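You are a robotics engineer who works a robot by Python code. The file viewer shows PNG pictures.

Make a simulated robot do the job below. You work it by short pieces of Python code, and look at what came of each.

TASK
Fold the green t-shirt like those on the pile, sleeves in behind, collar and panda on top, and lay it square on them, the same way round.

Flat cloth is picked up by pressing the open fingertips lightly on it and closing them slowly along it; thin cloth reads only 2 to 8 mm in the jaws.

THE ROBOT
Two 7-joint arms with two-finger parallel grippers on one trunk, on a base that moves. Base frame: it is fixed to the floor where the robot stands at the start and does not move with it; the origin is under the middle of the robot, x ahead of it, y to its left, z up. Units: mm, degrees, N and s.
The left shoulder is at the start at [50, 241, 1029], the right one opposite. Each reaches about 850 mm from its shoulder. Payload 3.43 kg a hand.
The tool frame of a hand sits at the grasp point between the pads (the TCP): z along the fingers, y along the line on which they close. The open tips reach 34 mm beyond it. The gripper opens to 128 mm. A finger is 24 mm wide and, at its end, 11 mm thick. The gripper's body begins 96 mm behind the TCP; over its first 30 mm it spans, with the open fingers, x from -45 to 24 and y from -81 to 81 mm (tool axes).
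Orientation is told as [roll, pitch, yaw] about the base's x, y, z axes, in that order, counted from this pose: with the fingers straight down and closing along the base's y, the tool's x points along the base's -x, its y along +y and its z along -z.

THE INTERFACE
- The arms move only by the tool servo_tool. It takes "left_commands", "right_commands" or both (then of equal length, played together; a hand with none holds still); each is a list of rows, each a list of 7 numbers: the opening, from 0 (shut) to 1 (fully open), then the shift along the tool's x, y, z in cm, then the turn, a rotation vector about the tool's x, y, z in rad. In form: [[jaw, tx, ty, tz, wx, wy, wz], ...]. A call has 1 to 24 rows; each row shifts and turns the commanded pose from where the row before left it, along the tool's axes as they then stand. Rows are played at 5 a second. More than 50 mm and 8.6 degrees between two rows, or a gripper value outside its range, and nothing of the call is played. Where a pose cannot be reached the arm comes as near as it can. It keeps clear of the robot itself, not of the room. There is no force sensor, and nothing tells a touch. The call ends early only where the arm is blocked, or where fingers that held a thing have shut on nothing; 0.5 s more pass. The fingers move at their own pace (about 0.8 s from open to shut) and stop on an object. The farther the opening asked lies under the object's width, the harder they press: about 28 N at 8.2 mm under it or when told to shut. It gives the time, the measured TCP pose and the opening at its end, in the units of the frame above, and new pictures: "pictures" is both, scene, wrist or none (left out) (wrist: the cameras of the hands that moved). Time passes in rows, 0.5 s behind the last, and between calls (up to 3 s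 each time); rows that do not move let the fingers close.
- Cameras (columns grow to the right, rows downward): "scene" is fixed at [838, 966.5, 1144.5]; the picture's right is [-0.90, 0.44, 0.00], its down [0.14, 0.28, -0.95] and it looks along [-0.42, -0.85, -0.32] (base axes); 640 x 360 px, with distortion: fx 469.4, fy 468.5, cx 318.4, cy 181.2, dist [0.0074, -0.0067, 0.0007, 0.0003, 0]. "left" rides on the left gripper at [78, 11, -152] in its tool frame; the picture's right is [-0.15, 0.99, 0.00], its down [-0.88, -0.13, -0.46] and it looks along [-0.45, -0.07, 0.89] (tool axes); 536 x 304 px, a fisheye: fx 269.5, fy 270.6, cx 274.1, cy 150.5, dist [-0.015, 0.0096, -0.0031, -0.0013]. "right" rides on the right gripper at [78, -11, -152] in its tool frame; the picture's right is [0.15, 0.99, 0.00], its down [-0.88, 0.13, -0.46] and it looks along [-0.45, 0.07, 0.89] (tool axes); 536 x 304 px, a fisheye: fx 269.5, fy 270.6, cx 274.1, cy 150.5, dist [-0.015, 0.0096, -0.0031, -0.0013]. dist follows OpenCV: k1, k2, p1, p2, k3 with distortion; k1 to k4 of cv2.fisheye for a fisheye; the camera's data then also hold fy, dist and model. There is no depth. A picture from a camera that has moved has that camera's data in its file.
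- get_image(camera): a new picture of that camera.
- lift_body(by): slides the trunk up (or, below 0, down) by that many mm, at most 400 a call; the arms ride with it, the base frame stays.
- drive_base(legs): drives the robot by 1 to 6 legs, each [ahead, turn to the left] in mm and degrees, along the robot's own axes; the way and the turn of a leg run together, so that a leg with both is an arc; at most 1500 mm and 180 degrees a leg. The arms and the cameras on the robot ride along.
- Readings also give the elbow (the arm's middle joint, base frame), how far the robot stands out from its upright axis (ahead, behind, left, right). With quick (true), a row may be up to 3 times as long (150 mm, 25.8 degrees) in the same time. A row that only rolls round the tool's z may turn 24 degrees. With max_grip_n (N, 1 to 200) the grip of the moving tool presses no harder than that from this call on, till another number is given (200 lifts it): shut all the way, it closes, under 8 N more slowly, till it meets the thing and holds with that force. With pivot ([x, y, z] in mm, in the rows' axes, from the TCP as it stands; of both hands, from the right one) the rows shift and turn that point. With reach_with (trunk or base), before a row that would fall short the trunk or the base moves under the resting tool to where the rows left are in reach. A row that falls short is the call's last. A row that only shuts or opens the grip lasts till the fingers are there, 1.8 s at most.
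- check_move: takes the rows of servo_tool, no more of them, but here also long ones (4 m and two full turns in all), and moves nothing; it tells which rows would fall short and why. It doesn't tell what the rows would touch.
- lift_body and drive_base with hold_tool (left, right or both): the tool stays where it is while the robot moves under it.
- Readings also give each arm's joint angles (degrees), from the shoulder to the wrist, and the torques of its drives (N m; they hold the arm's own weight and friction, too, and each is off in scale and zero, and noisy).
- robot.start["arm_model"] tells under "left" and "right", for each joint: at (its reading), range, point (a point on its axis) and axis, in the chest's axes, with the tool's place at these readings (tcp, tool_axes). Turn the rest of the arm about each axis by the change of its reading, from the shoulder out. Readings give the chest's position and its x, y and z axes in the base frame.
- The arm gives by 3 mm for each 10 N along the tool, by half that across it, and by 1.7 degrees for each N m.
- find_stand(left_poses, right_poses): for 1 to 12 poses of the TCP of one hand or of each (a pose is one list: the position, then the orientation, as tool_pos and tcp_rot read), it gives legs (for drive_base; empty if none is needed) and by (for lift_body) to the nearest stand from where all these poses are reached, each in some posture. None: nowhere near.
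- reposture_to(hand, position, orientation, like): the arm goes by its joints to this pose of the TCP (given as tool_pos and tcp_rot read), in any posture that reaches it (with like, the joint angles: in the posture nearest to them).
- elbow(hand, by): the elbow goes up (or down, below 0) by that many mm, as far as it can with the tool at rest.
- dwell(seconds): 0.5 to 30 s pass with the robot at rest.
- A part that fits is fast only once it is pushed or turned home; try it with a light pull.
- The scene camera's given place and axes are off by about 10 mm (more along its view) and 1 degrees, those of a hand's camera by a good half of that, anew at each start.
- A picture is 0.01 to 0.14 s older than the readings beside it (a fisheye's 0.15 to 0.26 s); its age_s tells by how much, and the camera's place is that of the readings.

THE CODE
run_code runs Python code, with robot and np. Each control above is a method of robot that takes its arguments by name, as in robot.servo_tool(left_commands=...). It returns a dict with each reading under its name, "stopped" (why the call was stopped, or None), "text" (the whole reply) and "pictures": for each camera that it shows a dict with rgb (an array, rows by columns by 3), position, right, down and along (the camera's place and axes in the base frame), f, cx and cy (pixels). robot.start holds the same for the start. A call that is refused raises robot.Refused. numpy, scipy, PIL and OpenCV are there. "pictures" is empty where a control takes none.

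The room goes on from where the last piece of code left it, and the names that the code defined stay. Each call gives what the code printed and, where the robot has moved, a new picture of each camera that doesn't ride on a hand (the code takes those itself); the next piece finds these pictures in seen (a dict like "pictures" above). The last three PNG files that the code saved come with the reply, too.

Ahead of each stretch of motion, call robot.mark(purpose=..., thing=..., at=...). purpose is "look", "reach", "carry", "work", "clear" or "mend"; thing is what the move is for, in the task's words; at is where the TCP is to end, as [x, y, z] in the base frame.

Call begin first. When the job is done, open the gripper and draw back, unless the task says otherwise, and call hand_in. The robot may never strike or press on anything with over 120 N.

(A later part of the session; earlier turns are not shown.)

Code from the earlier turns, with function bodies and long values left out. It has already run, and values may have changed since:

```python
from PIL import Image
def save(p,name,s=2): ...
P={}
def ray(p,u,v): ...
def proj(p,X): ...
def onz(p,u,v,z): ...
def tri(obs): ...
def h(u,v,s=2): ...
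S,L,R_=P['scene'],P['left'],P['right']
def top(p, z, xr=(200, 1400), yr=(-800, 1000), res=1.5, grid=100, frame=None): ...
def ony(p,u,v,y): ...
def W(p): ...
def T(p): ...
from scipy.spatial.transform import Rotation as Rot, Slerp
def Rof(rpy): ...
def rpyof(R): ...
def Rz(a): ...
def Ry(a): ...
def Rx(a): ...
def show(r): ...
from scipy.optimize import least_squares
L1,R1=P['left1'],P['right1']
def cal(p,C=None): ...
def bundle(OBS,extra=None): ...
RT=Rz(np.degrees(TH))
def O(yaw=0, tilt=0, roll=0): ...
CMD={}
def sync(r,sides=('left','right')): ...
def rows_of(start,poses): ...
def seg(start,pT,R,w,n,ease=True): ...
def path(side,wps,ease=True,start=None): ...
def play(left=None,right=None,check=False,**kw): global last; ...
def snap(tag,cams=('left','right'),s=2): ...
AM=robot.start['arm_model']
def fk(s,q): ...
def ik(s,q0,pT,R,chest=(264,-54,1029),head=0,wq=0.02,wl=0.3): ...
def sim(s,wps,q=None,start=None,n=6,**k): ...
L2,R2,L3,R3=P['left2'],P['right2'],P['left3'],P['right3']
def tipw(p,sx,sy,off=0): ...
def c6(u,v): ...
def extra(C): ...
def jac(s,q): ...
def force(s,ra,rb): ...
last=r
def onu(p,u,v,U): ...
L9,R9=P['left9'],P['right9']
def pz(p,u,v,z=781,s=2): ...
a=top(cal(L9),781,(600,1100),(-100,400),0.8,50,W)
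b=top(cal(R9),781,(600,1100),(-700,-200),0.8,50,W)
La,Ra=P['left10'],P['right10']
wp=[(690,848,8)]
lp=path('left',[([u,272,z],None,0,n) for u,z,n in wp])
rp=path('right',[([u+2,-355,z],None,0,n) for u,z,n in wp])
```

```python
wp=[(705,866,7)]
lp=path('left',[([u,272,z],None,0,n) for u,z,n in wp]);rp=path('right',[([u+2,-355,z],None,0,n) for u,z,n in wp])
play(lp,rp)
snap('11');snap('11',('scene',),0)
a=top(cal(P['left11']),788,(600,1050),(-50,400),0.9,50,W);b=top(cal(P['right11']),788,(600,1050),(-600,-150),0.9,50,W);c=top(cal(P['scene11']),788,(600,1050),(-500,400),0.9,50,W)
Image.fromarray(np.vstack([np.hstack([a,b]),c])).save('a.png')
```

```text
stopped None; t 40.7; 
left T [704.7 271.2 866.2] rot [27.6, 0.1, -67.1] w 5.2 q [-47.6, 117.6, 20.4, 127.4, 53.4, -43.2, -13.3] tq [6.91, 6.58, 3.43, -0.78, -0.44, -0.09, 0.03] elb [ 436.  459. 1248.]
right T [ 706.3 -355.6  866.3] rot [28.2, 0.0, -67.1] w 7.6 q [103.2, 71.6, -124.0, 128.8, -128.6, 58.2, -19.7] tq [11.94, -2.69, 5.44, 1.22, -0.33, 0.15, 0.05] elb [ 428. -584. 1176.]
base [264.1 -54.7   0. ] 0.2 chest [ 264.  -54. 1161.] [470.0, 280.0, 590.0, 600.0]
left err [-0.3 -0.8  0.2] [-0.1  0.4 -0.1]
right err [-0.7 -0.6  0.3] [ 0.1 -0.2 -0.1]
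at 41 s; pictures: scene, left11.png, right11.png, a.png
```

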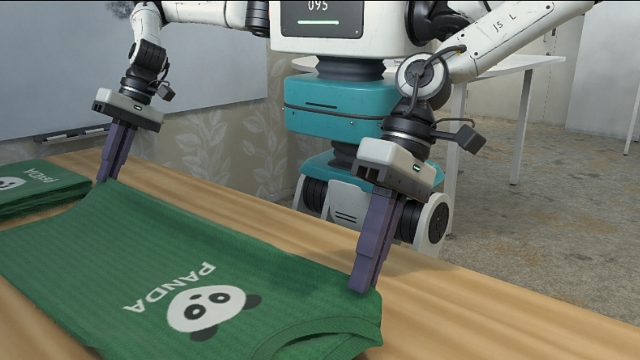

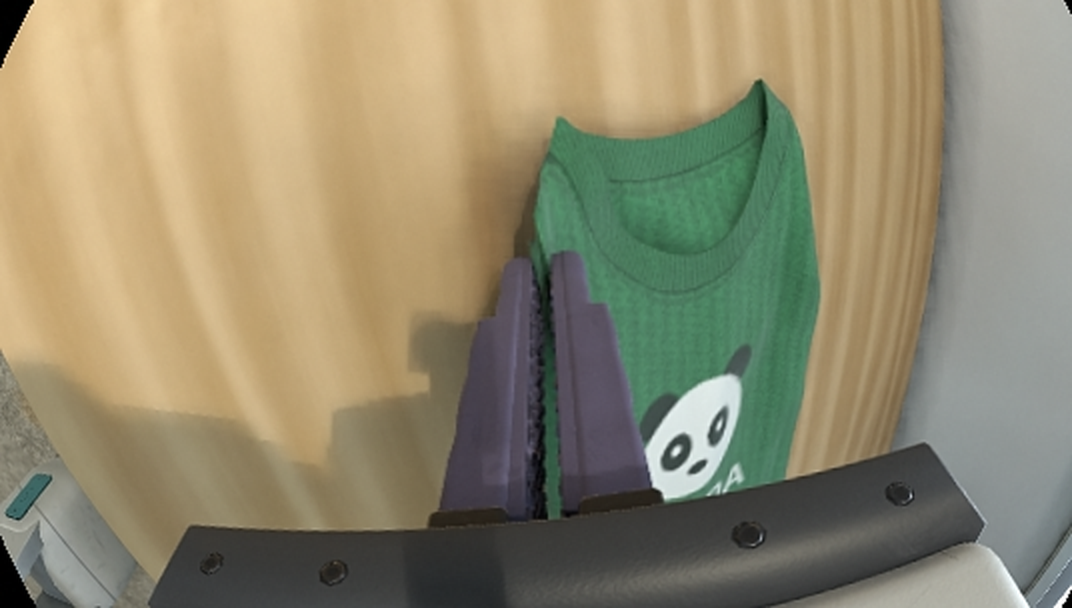

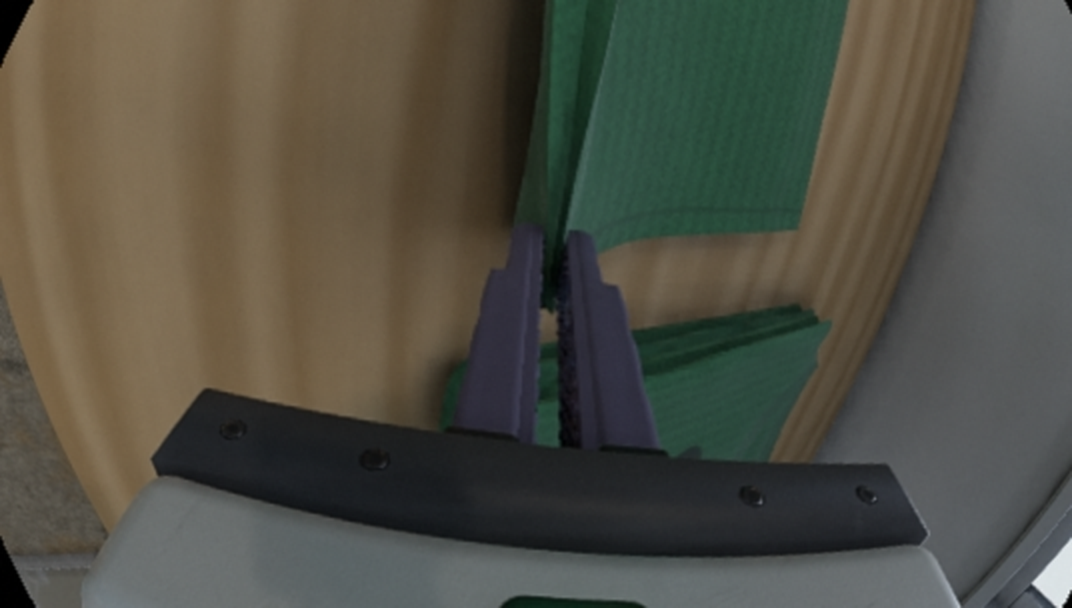

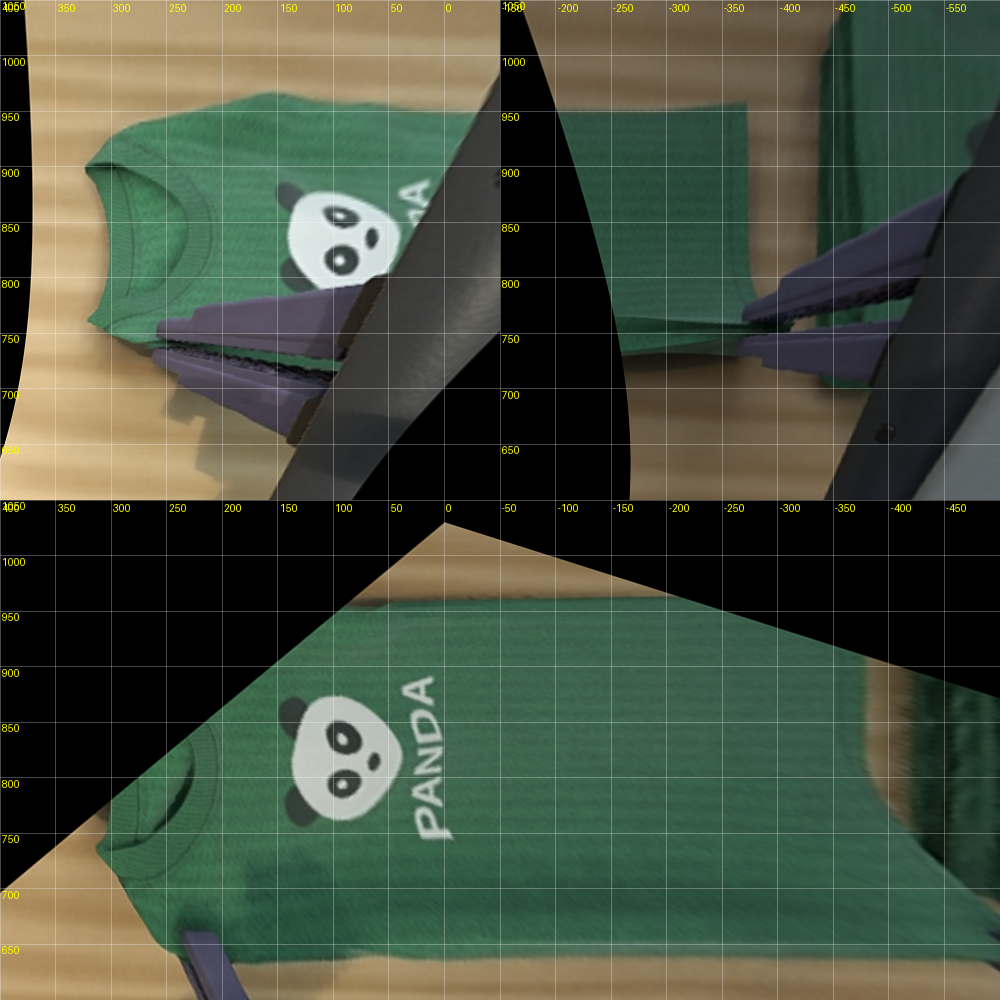

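```python
wp=[(674,830,5)]
lp=path('left',[([u,272,z],None,0,n) for u,z,n in wp]);rp=path('right',[([u+1,-355,z],None,0,n) for u,z,n in wp])
play(lp,rp)
snap('12');snap('12',('scene',),0)
def views(tag,z=788):
    a=top(cal(P['left'+tag]),z,(600,1050),(-50,400),0.9,50,W);b=top(cal(P['right'+tag]),z,(600,1050),(-600,-150),0.9,50,W);c=top(cal(P['scene'+tag]),z,(600,1050),(-500,400),0.9,50,W)
    Image.fromarray(np.vstack([np.hstack([a,b]),c])).save('a.png')
views('12')
```

```text
stopped None; t 42.5; 
left T [673.5 271.7 831.2] rot [27.6, 0.0, -67.1] w 5.2 q [-52.4, 113.0, 19.1, 131.2, 41.9, -45.1, -7.7] tq [6.58, 6.75, 3.31, 0.11, -0.25, -0.18, -0.02] elb [ 426.  470. 1219.]
right T [ 673.9 -355.6  830.2] rot [28.2, 0.0, -67.1] w 7.6 q [95.9, 74.5, -124.2, 132.8, -138.6, 57.7, -14.7] tq [10.69, -0.48, 4.93, 2.34, -0.31, 0.19, 0.05] elb [ 414. -589. 1155.]
base [264.1 -54.7   0. ] 0.2 chest [ 264.  -54. 1156.] [440.0, 280.0, 600.0, 600.0]
left err [-0.5 -0.3  1.2] [-0.2  0.4 -0.1]
right err [-1.1 -0.6  0.2] [ 0.1 -0.2 -0.1]
at 43 s; pictures: scene, left12.png, right12.png, a.png
```

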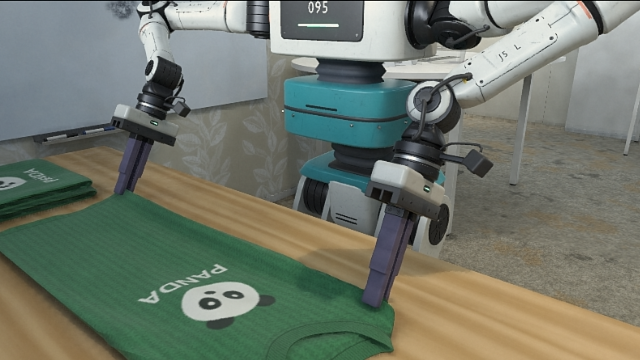

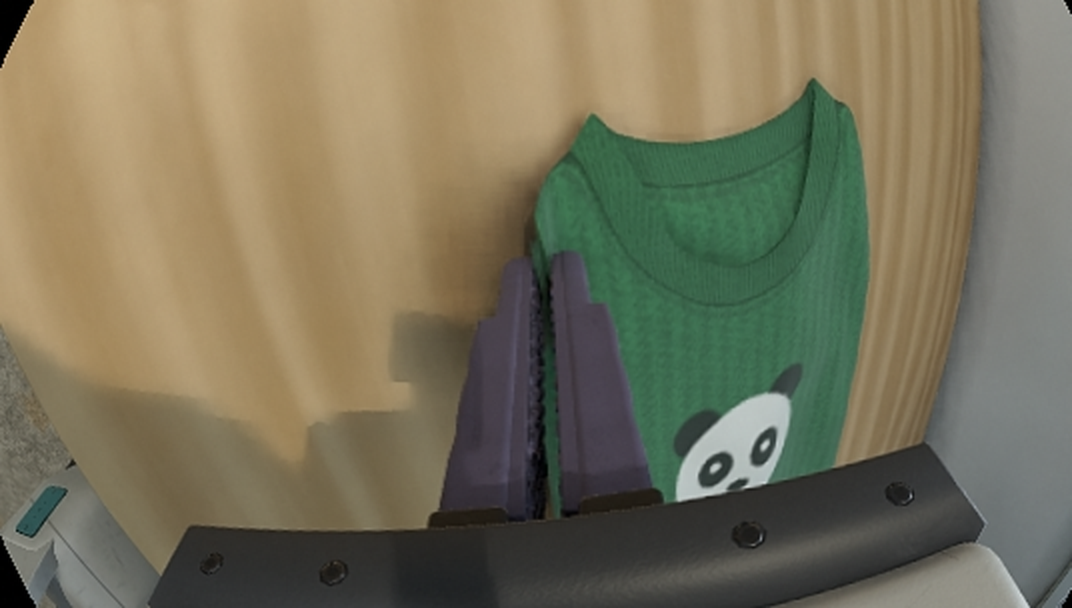

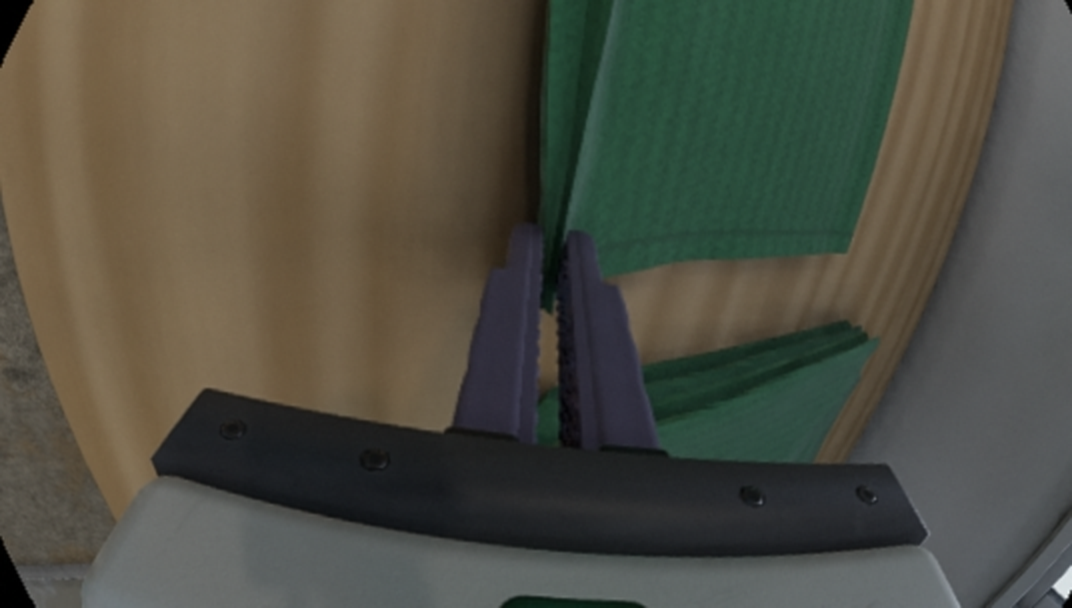

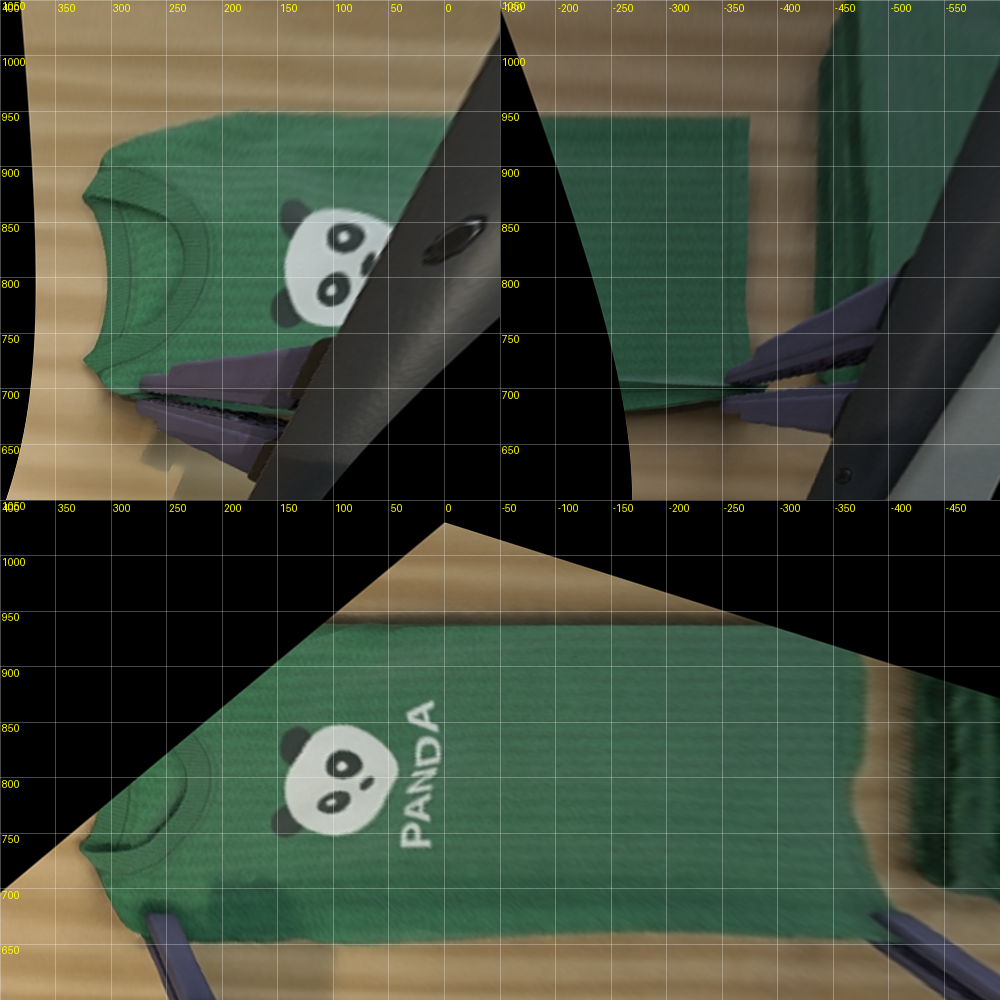

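```python
robot.mark(purpose="clear",thing="green t-shirt, near fold",at=W([625,272,900]).tolist())
wp=[(671,828,12,1),(670,829,28,2),(669,830,28,1),(652,846,30,3),(630,905,40,3)]
lp=path('left',[([u,272,z],None,w,n) for u,z,w,n in wp],ease=False);rp=path('right',[([u+1,-355,z],None,w,n) for u,z,w,n in wp],ease=False)
play(lp,rp)
snap('13');snap('13',('scene',),0)
views('13')
```

```text
stopped None; t 45.2; 
left T [629.8 272.1 905.5] rot [27.7, -0.3, -66.8] w 40.3 q [-5.6, 100.1, -10.4, 143.8, 56.7, -58.2, -24.1] tq [3.77, 11.42, 3.79, 0.39, -0.27, 0.21, 0.0] elb [ 338.  493. 1207.]
right T [ 635.8 -356.7  890.7] rot [28.2, 0.1, -67.0] w 39.4 q [102.4, 84.9, -119.2, 143.9, -129.5, 66.6, -21.9] tq [8.26, -3.39, 4.97, 2.34, -0.25, -0.13, 0.06] elb [ 361. -602. 1159.]
base [264.1 -54.7   0. ] 0.2 chest [ 264.  -54. 1158.] [420.0, 280.0, 620.0, 610.0]
left err [-0.2  0.1  0.5] [-0.4  0.2  0.2]
right err [  4.8  -1.7 -14.3] [ 0.2 -0.1 -0. ]
at 45 s; pictures: scene, left13.png, right13.png, a.png
```

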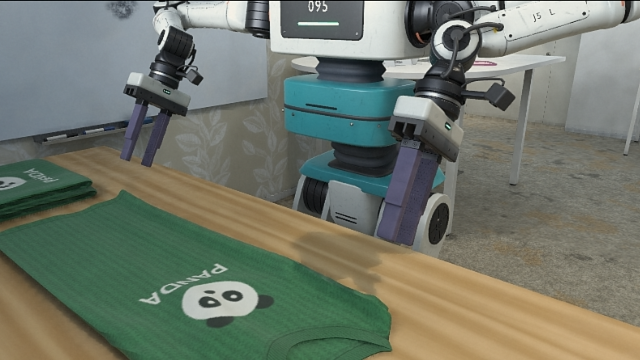

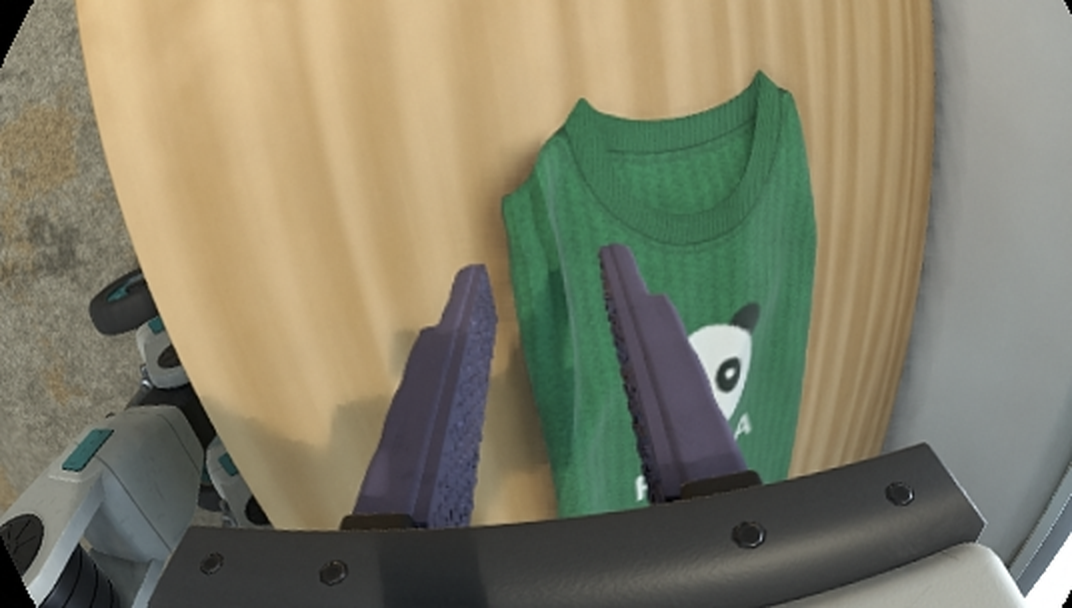

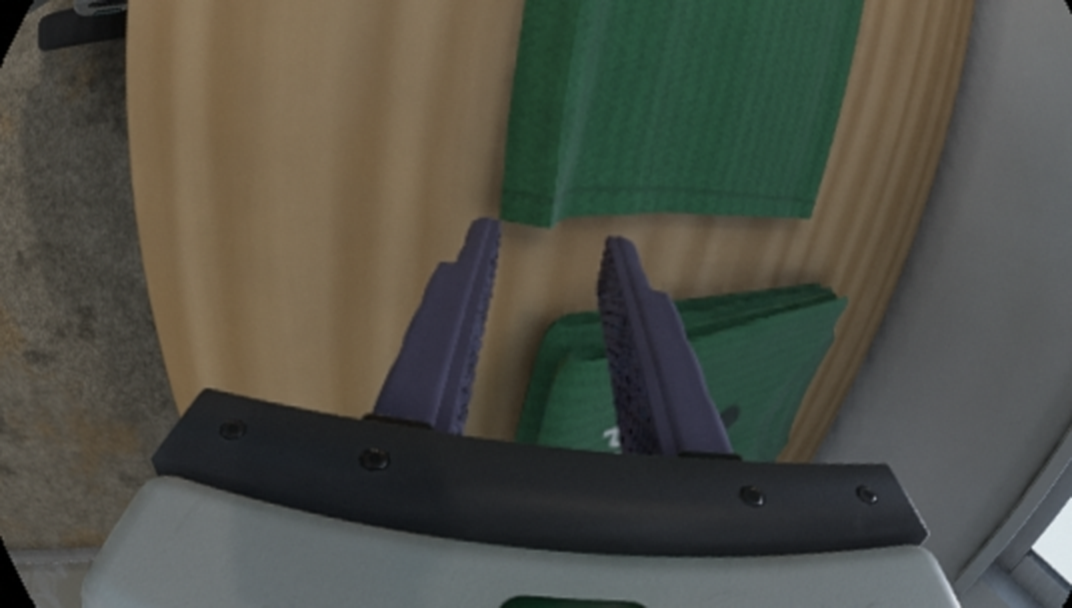

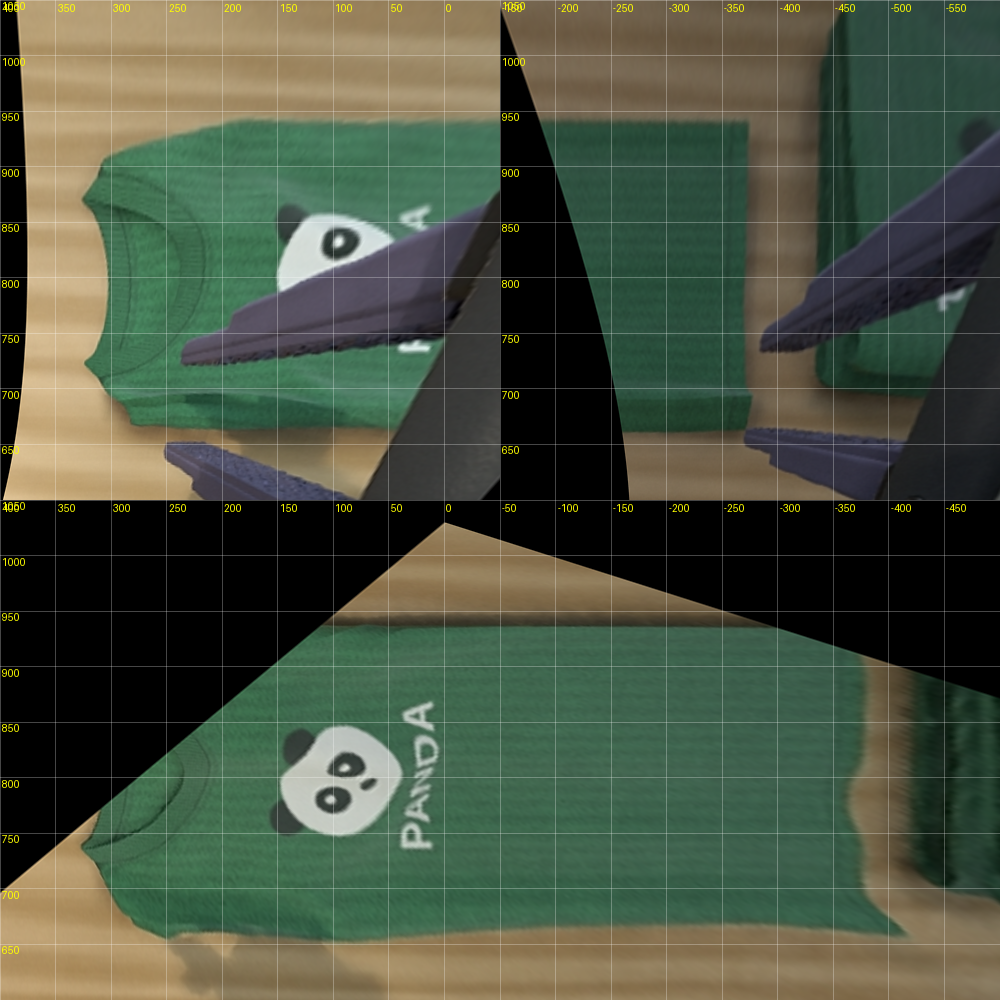

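```python
R7,R8,R9,R10,R11=[P['right%d'%i] for i in (7,8,9,10,11)]
for nm,o in [('nose',[(R8,421,273),(R9,273,392),(R1,64,325),(S,10,370)]),('eyeL',[(R8,440,259),(R9,298,374),(R1,74,346)]),
             ('neckL',[(R7,611,196),(R8,583,209),(R10,722,339),(R11,819,363),(L1,66,525)]),
             ('cornerL top',[(R7,601,159),(R10,724,290),(R11,831,322),(P['right13'],847,298)]),
             ('corner low',[(R10,692,274),(R11,798,305),(P['right13'],820,283)]),
             ('P foot',[(R8,369,231),(R9,183,343),(R7,422,213)]),('near R top',[(R8,343,371),(R7,392,343),(R2,78,345)])]:
    X,e=tri([(cal(p),*h(u,v)) for p,u,v in o]);print(nm,T(X).round(),e)
ims=[top(cal(p),812,(650,1100),(-780,-380),0.7,50,W) for p in (R7,R8,R9,R10)]
Image.fromarray(np.vstack([np.hstack(ims[:2]),np.hstack(ims[2:])])).point(lambda x:min(255,x*1.5)).save('a.png')
Image.fromarray(P['right13']['rgb']).crop((240,120,450,240)).resize((1260,720),Image.BICUBIC).point(lambda x:min(255,x*1.7)).save('b.png')
```

```text
nose [ 823. -587.  804.] [3.9, 3.6, 0.8, 7.2]
eyeL [ 844. -563.  814.] [2.2, 2.2, 1.6]
neckL [ 992. -478.  856.] [15.0, 18.1, 14.4, 26.4, 28.8]
cornerL top [1010. -441.  817.] [1.3, 2.7, 0.4, 1.9]
corner low [1012. -445.  780.] [0.4, 0.7, 1.0]
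P foot [ 749. -519.  811.] [1.0, 0.4, 0.9]
near R top [ 710. -719.  807.] [0.7, 0.8, 1.5]
at 45 s; pictures: a.png, b.png
```

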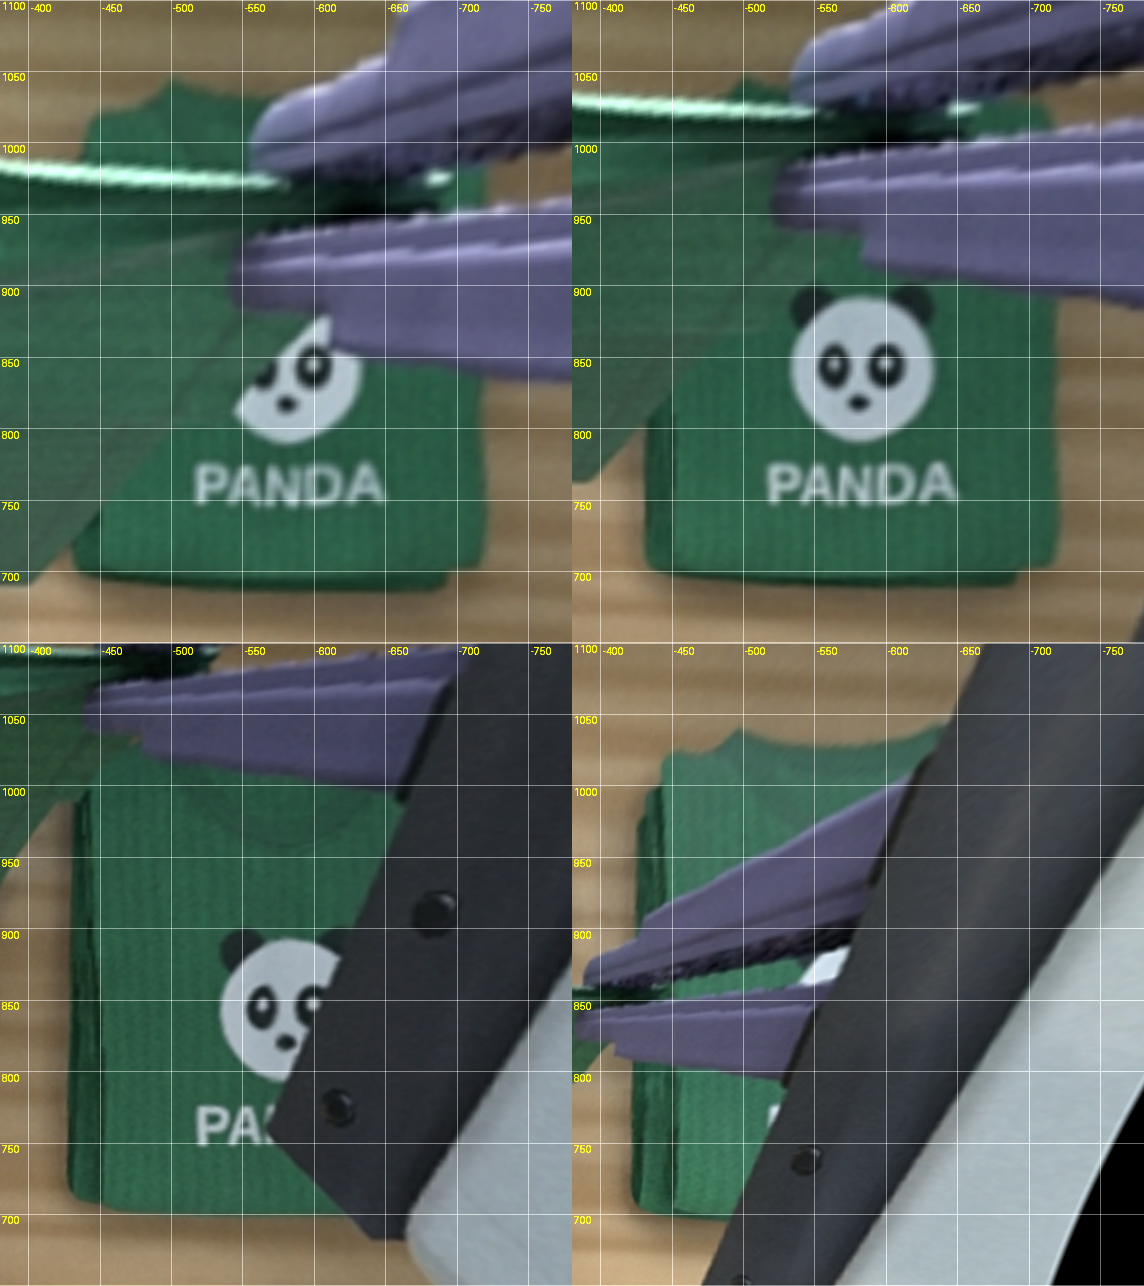

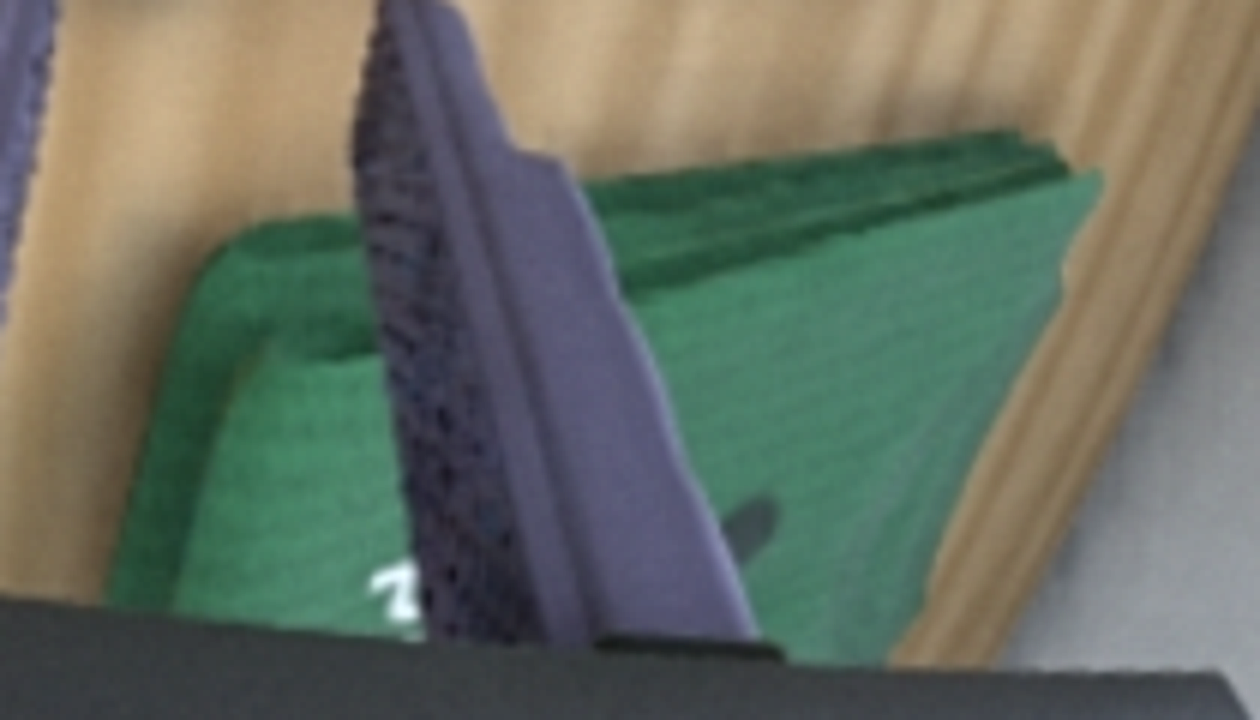

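```python
sync(last)
for hd in (22,28):
  print(hd)
  for s,u in (('left',707),('right',895)):
    st=CMD[s]
    if s=='right':
        c=W([264,-54,0]);st=[c+Rz(hd)@(st[0]-c),Rz(hd)@st[1],40]
    q,cur=sim(s,[([u,-35,880],O(0)),([u,-35,817],O(0)),([u-60,10,1190],O(0))],start=st,chest=(264,-54,1158),head=hd,n=10)
```

```text
22
left [707, -35, 880] [ 75. -16. -79.  64.  70. -97.  55.] err 0.0 0.0 elbow [ 522.  200. 1086.]
left [707, -35, 817] [ 74. -16. -90.  61.  75. -86.  55.] err 0.0 0.0 elbow [ 520.  199. 1079.]
left [647, 10, 1190] [ 128.   -5.  -88.   66.  125. -103.   54.] err 0.0 0.0 elbow [ 463.  234. 1346.]
right [895, -35, 880] [  95.   27. -109.   62.  -78.   78. -125.] err 0.0 0.0 elbow [ 711. -265. 1176.]
right [895, -35, 817] [  88.   25. -110.   58.  -80.   72. -126.] err 0.0 0.0 elbow [ 711. -255. 1143.]
right [835, 10, 1190] [ 127.   12. -113.   46.  -55.  105. -127.] err 0.0 0.0 elbow [ 651. -210. 1336.]
28
left [707, -35, 880] [ 83. -23. -89.  56.  82. -89.  51.] err 0.5 0.2 elbow [ 504.  188. 1123.]
left [707, -35, 817] [ 73. -23. -90.  54.  74. -86.  50.] err 1.7 0.8 elbow [ 495.  184. 1078.]
left [647, 10, 1190] [ 129.  -13.  -88.   58.  126. -103.   48.] err 0.0 0.0 elbow [ 441.  214. 1345.]
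right [895, -35, 880] [  97.   37. -111.   71.  -79.   76. -121.] err 0.0 0.0 elbow [ 729. -277. 1183.]
right [895, -35, 817] [  91.   36. -112.   68.  -81.   70. -121.] err 0.0 0.0 elbow [ 731. -266. 1153.]
right [835, 10, 1190] [ 130.   23. -114.   57.  -56.  104. -121.] err 0.0 0.0 elbow [ 672. -228. 1341.]
at 45 s; pictures: none, as the robot has not moved
```

```python
def pose(pT,R): return [W(pT),R,0]
for hd,cz in ((15,1158),(20,1158),(20,1100)):
    print('heading',hd,cz)
    for s,u,q0,sg in (('left',707,[110,10,-100,70,80,-80,55],1),('right',895,[110,20,-110,60,-80,72,-126],-1)):
        q,e,er,el=ik(s,q0,[u,-35,817],O(0),chest=(264,-54,cz),head=hd);print(s,q.round(),round(e,1),el.round())
        c=np.array([264,-54,1200.])+Rz(hd)@np.array([470,94*sg,0])
        q,cur=sim(s,[([u-30,10,1190],O(0)),(c.round().tolist(),Rz(hd)@O(-90,25))],q=q,start=pose([u,-35,817],O(0)),chest=(264,-54,cz),head=hd,n=10)
        P['q'+s]=q
for b,hd in (((290,-490,1158),-8),((290,-530,1158),-4)):
    print(b,hd)
    for s,sg in (('left',1),('right',-1)):
        c=np.array([b[0],b[1],1200.])+Rz(hd)@np.array([470,94*sg,0]);v=-581+94*sg
        sim(s,[([1040,v,1175],O(-90,55)),([870,v,1010],O(-90,48)),([696,v,860],O(-90,42))],q=P['q'+s],start=pose(c,Rz(hd)@O(-90,25)),chest=b,head=hd,n=8)
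print('legs',[T(onz(cal(p),*h(u,v),0)).round() for p,u,v in ((L,240,326),(R_,293,248),(L,662,46),(R_,812,122))])
print('wheels',[T(onz(cal(p),*h(u,v),z)).round()-[264,-54,0] for p,u,v,z in ((R1,445,14,60),(R1,615,36,60),(R1,655,10,60),(R1,405,3,60))])
```

```text
heading 15 1158
left [  85.   -7. -103.   71.   89.  -76.   63.] 0.0 [ 558.  216. 1124.]
left [677, 10, 1190] [ 127.   -0.  -92.   65.  125. -103.   54.] err 0.0 0.0 elbow [ 494.  235. 1345.]
left [694.0, 158.0, 1200.0] [131.  27. -93.  97. 104. -93. -21.] err 0.0 0.0 elbow [ 426.  369. 1343.]
right [  87.   10. -112.   43.  -75.   73. -134.] 0.0 [ 681. -230. 1136.]
right [865, 10, 1190] [ 118.  -10. -109.    8.  -63.  111. -146.] err 6.0 2.5 elbow [ 617. -134. 1293.]
right [742.0, -23.0, 1200.0] [ 154.   21. -123.   97.  -55.   72.  -30.] err 0.0 0.0 elbow [ 535. -328. 1418.]
heading 20 1158
left [  82.  -13. -101.   64.   87.  -79.   58.] 0.0 [ 536.  205. 1114.]
left [677, 10, 1190] [ 127.   -7.  -91.   58.  125. -104.   49.] err 0.0 0.0 elbow [ 477.  218. 1343.]
left [674.0, 195.0, 1200.0] [131.  27. -93.  97. 105. -93. -21.] err 0.0 0.0 elbow [ 387.  381. 1344.]
right [  90.   20. -114.   54.  -76.   71. -128.] 0.0 [ 703. -246. 1148.]
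right [865, 10, 1190] [ 121.   -0. -118.   20.  -53.  110. -141.] err 0.0 0.0 elbow [ 640. -154. 1311.]
right [738.0, 18.0, 1200.0] [ 157.   19. -127.   97.  -51.   70.  -33.] err 0.0 0.0 elbow [ 545. -300. 1427.]
heading 20 1100
left [ 89. -12. -98.  67.  92. -83.  59.] 0.0 [ 538.  211. 1091.]
left [677, 10, 1190] [ 137.  -13. -102.   43.  138. -109.   39.] err 0.0 0.0 elbow [ 452.  176. 1315.]
left [674.0, 195.0, 1200.0] [ 147.   22. -108.   86.  119.  -88.  -31.] err 0.0 0.0 elbow [ 350.  341. 1343.]
right [  96.   22. -113.   58.  -74.   76. -127.] 0.0 [ 703. -256. 1122.]
right [865, 10, 1190] [ 124.   -6. -126.    8.  -47.  115. -147.] err 9.7 4.0 elbow [ 622. -131. 1263.]
right [738.0, 18.0, 1200.0] [ 158.   18. -124.   86.  -48.   79.  -38.] err 2.7 0.0 elbow [ 537. -294. 1374.]
(290, -490, 1158) -8
left [1040, -487, 1175] [ 124.    7. -124.   60.   84.  -54.  -23.] err 0.0 0.0 elbow [ 637. -272. 1321.]
left [870, -487, 1010] [ 127.   12. -130.  107.   65.  -60.   22.] err 0.0 0.0 elbow [ 631. -242. 1330.]
left [696, -487, 860] [ 110.   -1. -132.  127.   50.  -78.   58.] err 0.0 0.0 elbow [ 663. -319. 1251.]
right [1040, -675, 1175] [ 123.    5. -131.   52.  -75.   38.  -48.] err 0.0 0.0 elbow [ 568. -787. 1317.]
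right [870, -675, 1010] [ 125.   24. -132.  107. -122.   45.    5.] err 0.0 0.0 elbow [ 532. -881. 1314.]
right [696, -675, 860] [ 102.   32. -133.  135. -155.   71.   27.] err 0.0 0.0 elbow [ 548. -925. 1202.]
(290, -530, 1158) -4
left [1040, -487, 1175] [ 123.    8. -123.   60.   84.  -52.  -26.] err 0.0 0.0 elbow [ 623. -286. 1318.]
left [870, -487, 1010] [ 126.   15. -130.  108.   62.  -58.   19.] err 0.0 0.0 elbow [ 613. -244. 1326.]
left [696, -487, 860] [ 108.    5. -132.  130.   44.  -79.   53.] err 0.0 0.0 elbow [ 656. -302. 1241.]
right [1040, -675, 1175] [ 126.    7. -132.   57.  -80.   40.  -39.] err 0.0 0.0 elbow [ 581. -814. 1327.]
right [870, -675, 1010] [ 126.   22. -132.  110. -122.   49.   10.] err 0.0 0.0 elbow [ 558. -896. 1320.]
right [696, -675, 860] [ 103.   26. -133.  136. -151.   76.   35.] err 0.0 0.0 elbow [ 596. -914. 1208.]
legs [array([ 517., -822.,    0.]), array([ 517., -830.,    0.]), array([523., 526.,   0.]), array([524., 522.,  -0.])]
wheels [array([ 191., -187.,   60.]), array([191., 169.,  60.]), array([118., 242.,  60.]), array([ 173., -276.,   60.])]
at 45 s; pictures: none, as the robot has not moved
```

```python
robot.mark(purpose="reach",thing="green t-shirt, both edges at the cross fold",at=W([895,-35,817]).tolist())
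r=robot.drive_base(legs=[[0,20]],hold_tool='left');last=r;show(r);sync(r)
lp=path('left',[([707,-35,890],O(0),60,16),([707,-35,817],O(0),60,3)]);rp=path('right',[([895,-35,890],O(0),60,16),([895,-35,817],O(0),60,3)])
play(lp,rp,check=True);
```

```text
stopped None; t 49.2; 
left T [629.  271.6 905.6] rot [27.7, 0.0, -66.6] w 40.3 q [-52.4, 138.7, 35.8, 127.4, 64.3, -39.6, -15.8] tq [8.63, 3.07, 3.75, -1.88, -0.34, 0.1, 0.02] elb [ 347.  442. 1292.]
right T [ 716.7 -210.7  891.2] rot [28.1, 0.0, -47.0] w 39.4 q [101.9, 84.7, -118.4, 143.8, -129.1, 66.9, -22.1] tq [7.13, -3.28, 4.83, 2.09, -0.27, -0.17, 0.09] elb [ 543. -535. 1159.]
base [264.6 -56.2   0. ] 20.1 chest [ 263.  -54. 1159.] [500.0, 280.0, 510.0, 610.0]
left hand would fall short: row 5, 6, 7, 8, 9, 10, 11, 12, 13, 14, 15, 16, 17, 18, 19 (row 5: joint 1, 2 at its end (1 is at the shoulder); short by 22.0 mm and 6.0 degrees; another posture of the arm reaches the last pose; with reach_with the robot looks for a place from which the rows are in reach)
at 49 s; pictures: scene
```

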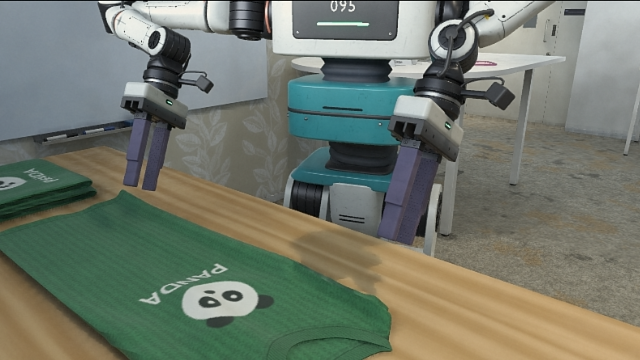

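```python
ch=(263,-54,1159);hd=20.1
q1,e,er,el=ik('left',[95,0,-95,70,85,-85,55],[700,0,930],O(0),chest=ch,head=hd);print(q1.round(),e)
q0=np.array(last['left_joint angles'])
for t in np.linspace(0,1,11):
    p,Rq,pts=fk('left',q0+(q1-q0)*t);print(round(t,1),(Rz(hd)@p+ch).round(),(Rz(hd)@Rq[:,2]).round(2),(Rz(hd)@pts[3]+ch).round())
```

```text
[ 92.  -5. -92.  75.  93. -89.  60.] 0.0008117189207194009
0.0 [629. 272. 906.] [ 0.47  0.   -0.89] [ 348.  442. 1293.]
0.1 [618. 425. 946.] [ 0.49  0.23 -0.84] [ 259.  469. 1291.]
0.2 [570. 523. 950.] [ 0.44  0.31 -0.84] [ 185.  483. 1251.]
0.3 [533. 556. 911.] [ 0.41  0.24 -0.88] [ 144.  488. 1184.]
0.4 [538. 526. 854.] [ 0.41  0.06 -0.91] [ 145.  485. 1108.]
0.5 [584. 446. 814.] [ 0.41 -0.18 -0.9 ] [ 188.  475. 1042.]
0.6 [646. 335. 809.] [ 0.35 -0.4  -0.85] [ 264.  456. 1003.]
0.7 [692. 215. 835.] [ 0.22 -0.52 -0.82] [ 354.  425. 1001.]
0.8 [710. 109. 873.] [ 0.06 -0.5  -0.86] [ 439.  381. 1036.]
0.9 [706.  35. 905.] [-0.03 -0.32 -0.95] [ 502.  321. 1098.]
1.0 [700.   0. 930.] [ 0. -0. -1.] [ 532.  249. 1172.]
at 49 s; pictures: none, as the robot has not moved
```

```python
robot.mark(purpose="reach",thing="green t-shirt, near edge at the cross fold",at=W([707,-35,817]).tolist())
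try:
    r=robot.reposture_to(hand='left',position=W([690,-10,960]).tolist(),orientation=rpyof(O(0)).tolist(),like=[95,-3,-90,76,93,-92,60]);last=r;show(r);sync(r)
    snap('14')
except robot.Refused as e: print(e)
```

```text
it found no way there; nothing moved
at 49 s; pictures: scene
```

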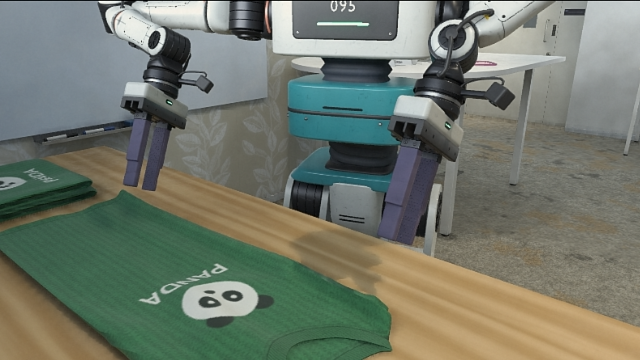

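```python
def ik_fix(s,q0,pT,R,j1,chest,head):
    Rc=Rz(head);pc=Rc.T@(np.array(pT,float)-chest);Rr=Rc.T@RT.T@R
    rg=np.array(AM[s]['range'])[1:]
    def f(q):
        p,Rq,_=fk(s,np.r_[j1,q]);return np.r_[p-pc,np.degrees(Rot.from_matrix(Rq@Rr.T).as_rotvec())*3]
    so=least_squares(f,np.clip(q0[1:],rg[:,0]+1,rg[:,1]-1),bounds=(rg[:,0],rg[:,1]),max_nfev=25);return np.r_[j1,so.x],np.linalg.norm(so.fun)
res=[];A=np.array([629,272,906.])
for tgt in ([690,0,960],[690,0,1080],[640,150,1000],[640,150,1100],[600,280,1000],[560,330,1000],[560,330,1100]):
    q=np.array([60,0,-60,90,60,-90,55.])
    for j1 in (50,70,90,110,130,150):
        q,e=ik_fix('left',q,tgt,O(-10),j1,ch,hd)
        if e>1: continue
        pp=np.array([Rz(hd)@fk('left',q0+(q-q0)*t)[0]+ch for t in np.linspace(0,1,21)])
        d=np.array(tgt)-A;tt=np.clip((pp-A)@d/(d@d),0,1);dev=np.linalg.norm(pp-A-tt[:,None]*d,axis=1).max()
        print(tgt,q.round(),'minz',pp[:,2].min().round(),'dev',dev.round(),'len',np.linalg.norm(np.diff(pp,axis=0),axis=1).sum().round())
```

```text
[690, 0, 960] [ 90.  -5. -83.  77.  88. -97.  52.] minz 822.0 dev 302.0 len 1009.0
[690, 0, 960] [ 110.   -6. -107.   77.  114.  -77.   48.] minz 853.0 dev 270.0 len 925.0
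[690, 0, 960] [ 130.  -18. -133.   77.  150.  -59.   31.] minz 876.0 dev 237.0 len 953.0
[690, 0, 1080] [110.  -6. -86.  69. 108. -99.  47.] minz 892.0 dev 306.0 len 1020.0
[690, 0, 1080] [ 130.   -9. -114.   69.  138.  -81.   36.] minz 905.0 dev 275.0 len 944.0
[640, 150, 1000] [  90.   23.  -76.  100.   93. -104.   48.] minz 893.0 dev 279.0 len 759.0
[640, 150, 1000] [ 110.   23. -100.  100.  108.  -85.   44.] minz 906.0 dev 263.0 len 721.0
[640, 150, 1000] [ 130.   15. -125.  100.  127.  -66.   34.] minz 906.0 dev 238.0 len 738.0
[640, 150, 1100] [ 110.   22.  -83.   92.  110. -103.   44.] minz 906.0 dev 286.0 len 783.0
[640, 150, 1100] [ 130.   20. -109.   92.  127.  -86.   35.] minz 906.0 dev 268.0 len 761.0
[640, 150, 1100] [ 150.    7. -137.   92.  154.  -70.   16.] minz 906.0 dev 239.0 len 796.0
[600, 280, 1000] [  90.   45.  -76.  108.   94. -104.   33.] minz 906.0 dev 270.0 len 631.0
[600, 280, 1000] [ 110.   46. -101.  108.  104.  -89.   31.] minz 906.0 dev 261.0 len 626.0
[600, 280, 1000] [ 130.   39. -127.  108.  117.  -74.   25.] minz 906.0 dev 245.0 len 650.0
[560, 330, 1000] [  90.   57.  -75.  113.   96. -103.   27.] minz 906.0 dev 210.0 len 573.0
[560, 330, 1000] [ 110.   58. -100.  113.  103.  -93.   25.] minz 906.0 dev 210.0 len 584.0
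[560, 330, 1000] [ 130.   53. -125.  113.  111.  -80.   21.] minz 906.0 dev 201.0 len 608.0
[560, 330, 1100] [ 110.   54.  -82.  105.  109. -110.   25.] minz 906.0 dev 240.0 len 626.0
[560, 330, 1100] [ 130.   53. -108.  105.  117.  -98.   21.] minz 906.0 dev 238.0 len 645.0
[560, 330, 1100] [ 150.   44. -135.  105.  128.  -85.   12.] minz 906.0 dev 229.0 len 685.0
at 49 s; pictures: none, as the robot has not moved
```

```python
for via,Rv in (([520,410,950],O(-70,25)),([470,380,930],O(-60,20)),([480,450,900],O(-50,10)),([430,330,900],O(-50,10))):
    print(via);lp=path('left',[(via,Rv,50,7),([707,-35,900],O(0),60,14)],ease=False);play(lp,check=True)
for tgt,Rv in (([540,360,950],O(-60,20)),([560,330,950],O(-60,20)),([520,380,950],O(-60,20)),([500,330,950],O(-60,20)),([560,330,950],O(-30,0))):
    q=np.array([60,60,-60,120,60,-70,0.])
    for j1 in (40,60,80,100):
        q,e=ik_fix('left',q,tgt,Rv,j1,ch,hd)
        if e>1: continue
        pp=np.array([Rz(hd)@fk('left',q0+(q-q0)*t)[0]+ch for t in np.linspace(0,1,21)])
        d=np.array(tgt)-A;tt=np.clip((pp-A)@d/(d@d),0,1);dev=np.linalg.norm(pp-A-tt[:,None]*d,axis=1).max()
        print(tgt,q.round(),'minz',pp[:,2].min().round(),'dev',dev.round(),'len',np.linalg.norm(np.diff(pp,axis=0),axis=1).sum().round())
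```

```text
[520, 410, 950]
left hand would fall short: row 14, 15, 16, 17, 18, 19, 20, 21 (row 14: joint 1, 2 at its end (1 is at the shoulder); short by 9.0 mm and 1.0 degrees; another posture of the arm reaches the last pose; with reach_with the robot looks for a place from which the rows are in reach)
[470, 380, 930]
left hand would fall short: row 14, 15, 16, 17, 18, 19, 20, 21 (row 14: joint 1, 2 at its end (1 is at the shoulder); short by 13.0 mm and 2.0 degrees; another posture of the arm reaches the last pose; with reach_with the robot looks for a place from which the rows are in reach)
[480, 450, 900]
left hand would fall short: row 15, 16, 17, 18, 19, 20, 21 (row 15: joint 1, 2 at its end (1 is at the shoulder); short by 37.0 mm and 3.0 degrees; another posture of the arm reaches the last pose; with reach_with the robot looks for a place from which the rows are in reach)
[430, 330, 900]
left hand would fall short: row 6, 7, 13, 14, 15, 16, 17, 18, 19, 20, 21 (row 6: joint 4 at its end (1 is at the shoulder); short by 8.0 mm and 1.0 degrees; another posture of the arm reaches the last pose; with reach_with the robot looks for a place from which the rows are in reach)
[540, 360, 950] [ 40.  72. -32. 131.  76. -89. -30.] minz 906.0 dev 124.0 len 398.0
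[540, 360, 950] [ 60.  78. -55. 131.  79. -81. -29.] minz 906.0 dev 138.0 len 429.0
[540, 360, 950] [ 80.  80. -76. 131.  81. -77. -28.] minz 906.0 dev 153.0 len 466.0
[540, 360, 950] [100.  80. -98. 131.  82. -73. -27.] minz 906.0 dev 166.0 len 498.0
[560, 330, 950] [  40.   59.  -29.  131.   69. -100.  -27.] minz 906.0 dev 161.0 len 445.0
[560, 330, 950] [ 60.  69. -54. 131.  75. -87. -23.] minz 906.0 dev 167.0 len 455.0
[560, 330, 950] [ 80.  72. -76. 131.  78. -80. -21.] minz 906.0 dev 178.0 len 480.0
[560, 330, 950] [100.  73. -98. 131.  80. -74. -20.] minz 906.0 dev 187.0 len 502.0
[520, 380, 950] [ 40.  83. -35. 132.  81. -80. -34.] minz 906.0 dev 99.0 len 369.0
[520, 380, 950] [ 60.  85. -56. 132.  82. -77. -33.] minz 906.0 dev 118.0 len 414.0
[520, 380, 950] [ 80.  86. -77. 132.  83. -75. -33.] minz 906.0 dev 136.0 len 458.0
[520, 380, 950] [100.  86. -97. 132.  83. -73. -33.] minz 906.0 dev 152.0 len 499.0
[500, 330, 950] [ 40.  81. -34. 142.  78. -83. -23.] minz 906.0 dev 120.0 len 362.0
[500, 330, 950] [ 60.  83. -56. 142.  79. -79. -22.] minz 906.0 dev 136.0 len 402.0
[500, 330, 950] [ 80.  84. -76. 142.  80. -77. -22.] minz 906.0 dev 153.0 len 443.0
[500, 330, 950] [100.  85. -97. 142.  81. -75. -22.] minz 906.0 dev 168.0 len 480.0
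[560, 330, 950] [  60.   51.  -47.  115.   80. -114.    5.] minz 906.0 dev 211.0 len 572.0
[560, 330, 950] [  80.   58.  -73.  115.   89. -100.    6.] minz 906.0 dev 208.0 len 567.0
[560, 330, 950] [100.  59. -97. 115.  95. -89.   6.] minz 905.0 dev 208.0 len 573.0
at 49 s; pictures: scene
```

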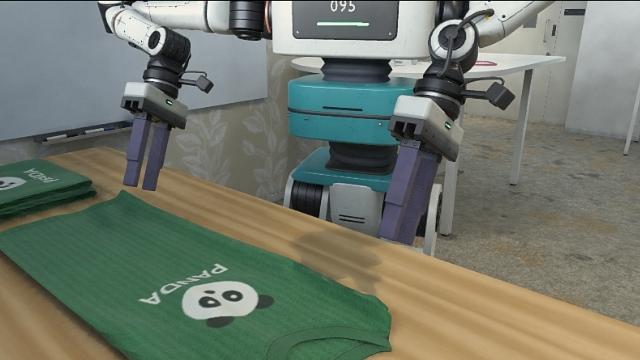

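```python
try:
    r=robot.reposture_to(hand='left',position=W([565,322,950]).tolist(),orientation=rpyof(O(-60,20)).tolist(),like=[65,67,-60,131,75,-86,-22]);last=r;show(r);sync(r)
    lp=path('left',[([707,-35,890],O(0),60,16),([707,-35,817],O(0),60,3)]);rp=path('right',[([895,-35,890],O(0),60,16),([895,-35,817],O(0),60,3)])
    play(lp,rp,check=True)
except robot.Refused as e: print(e)
```

```text
stopped None; t 53.5; 
left T [564.7 322.  950.5] rot [17.3, -9.8, -38.2] w 40.3 q [65.0, 67.9, -58.8, 130.9, 75.4, -86.6, -20.5] tq [6.93, 3.71, 4.33, 0.19, -0.23, 0.36, 0.0] elb [ 247.  496. 1112.]
right T [ 716.6 -210.3  891.3] rot [28.0, 0.0, -46.9] w 39.4 q [102.0, 84.6, -118.4, 143.8, -129.0, 66.9, -22.1] tq [7.66, -2.19, 4.56, 2.32, -0.33, -0.26, 0.05] elb [ 543. -535. 1159.]
base [264.6 -56.3   0. ] 20.1 chest [ 263.  -54. 1158.] [460.0, 280.0, 590.0, 610.0]
every row is in reach
at 54 s; pictures: scene
```

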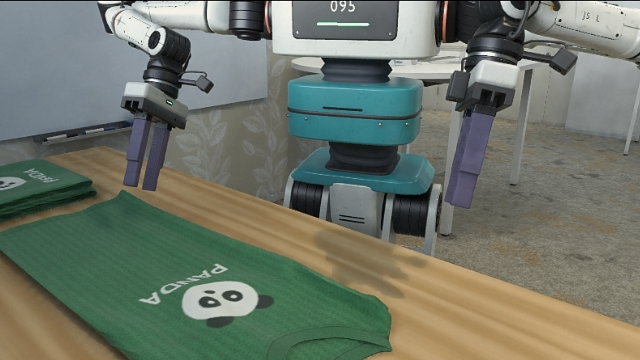

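```python
robot.mark(purpose="reach",thing="green t-shirt, both edges at the cross fold",at=W([707,-35,820]).tolist())
lp=path('left',[([707,-35,875],O(0),62,15)]);rp=path('right',[([895,-35,875],O(0),62,13),([895,-35,875],O(0),62,2)])
play(lp,rp)
snap('15');snap('15',('scene',),0)
a=top(cal(P['left15']),788,(600,1000),(-400,350),0.8,50,W);b=top(cal(P['right15']),788,(600,1000),(-400,350),0.8,50,W)
Image.fromarray(np.vstack([a,b])).save('a.png')
```

```text
stopped None; t 57.1; 
left T [705.5 -35.8 874.4] rot [0.3, -0.3, 22.6] w 61.4 q [73.6, -13.2, -78.5, 67.2, 68.8, -97.5, 56.8] tq [10.61, -2.78, 3.98, 3.32, -0.01, 0.06, 0.01] elb [ 527.  204. 1079.]
right T [895.4 -35.9 875.4] rot [0.2, -0.1, 23.1] w 62.5 q [93.7, 23.0, -108.4, 58.0, -77.8, 77.5, -127.0] tq [24.61, -0.01, 4.94, 0.07, -0.04, 0.03, 0.09] elb [ 703. -260. 1172.]
base [264.6 -56.2   0. ] 20.1 chest [ 263.  -54. 1159.] [650.0, 280.0, 300.0, 420.0]
left err [-1.5 -0.8 -0.6] [ 0.4 -0.2 -0.4]
right err [ 0.4 -0.9  0.4] [ 0.2 -0.   0.1]
at 57 s; pictures: scene, left15.png, right15.png, a.png
```

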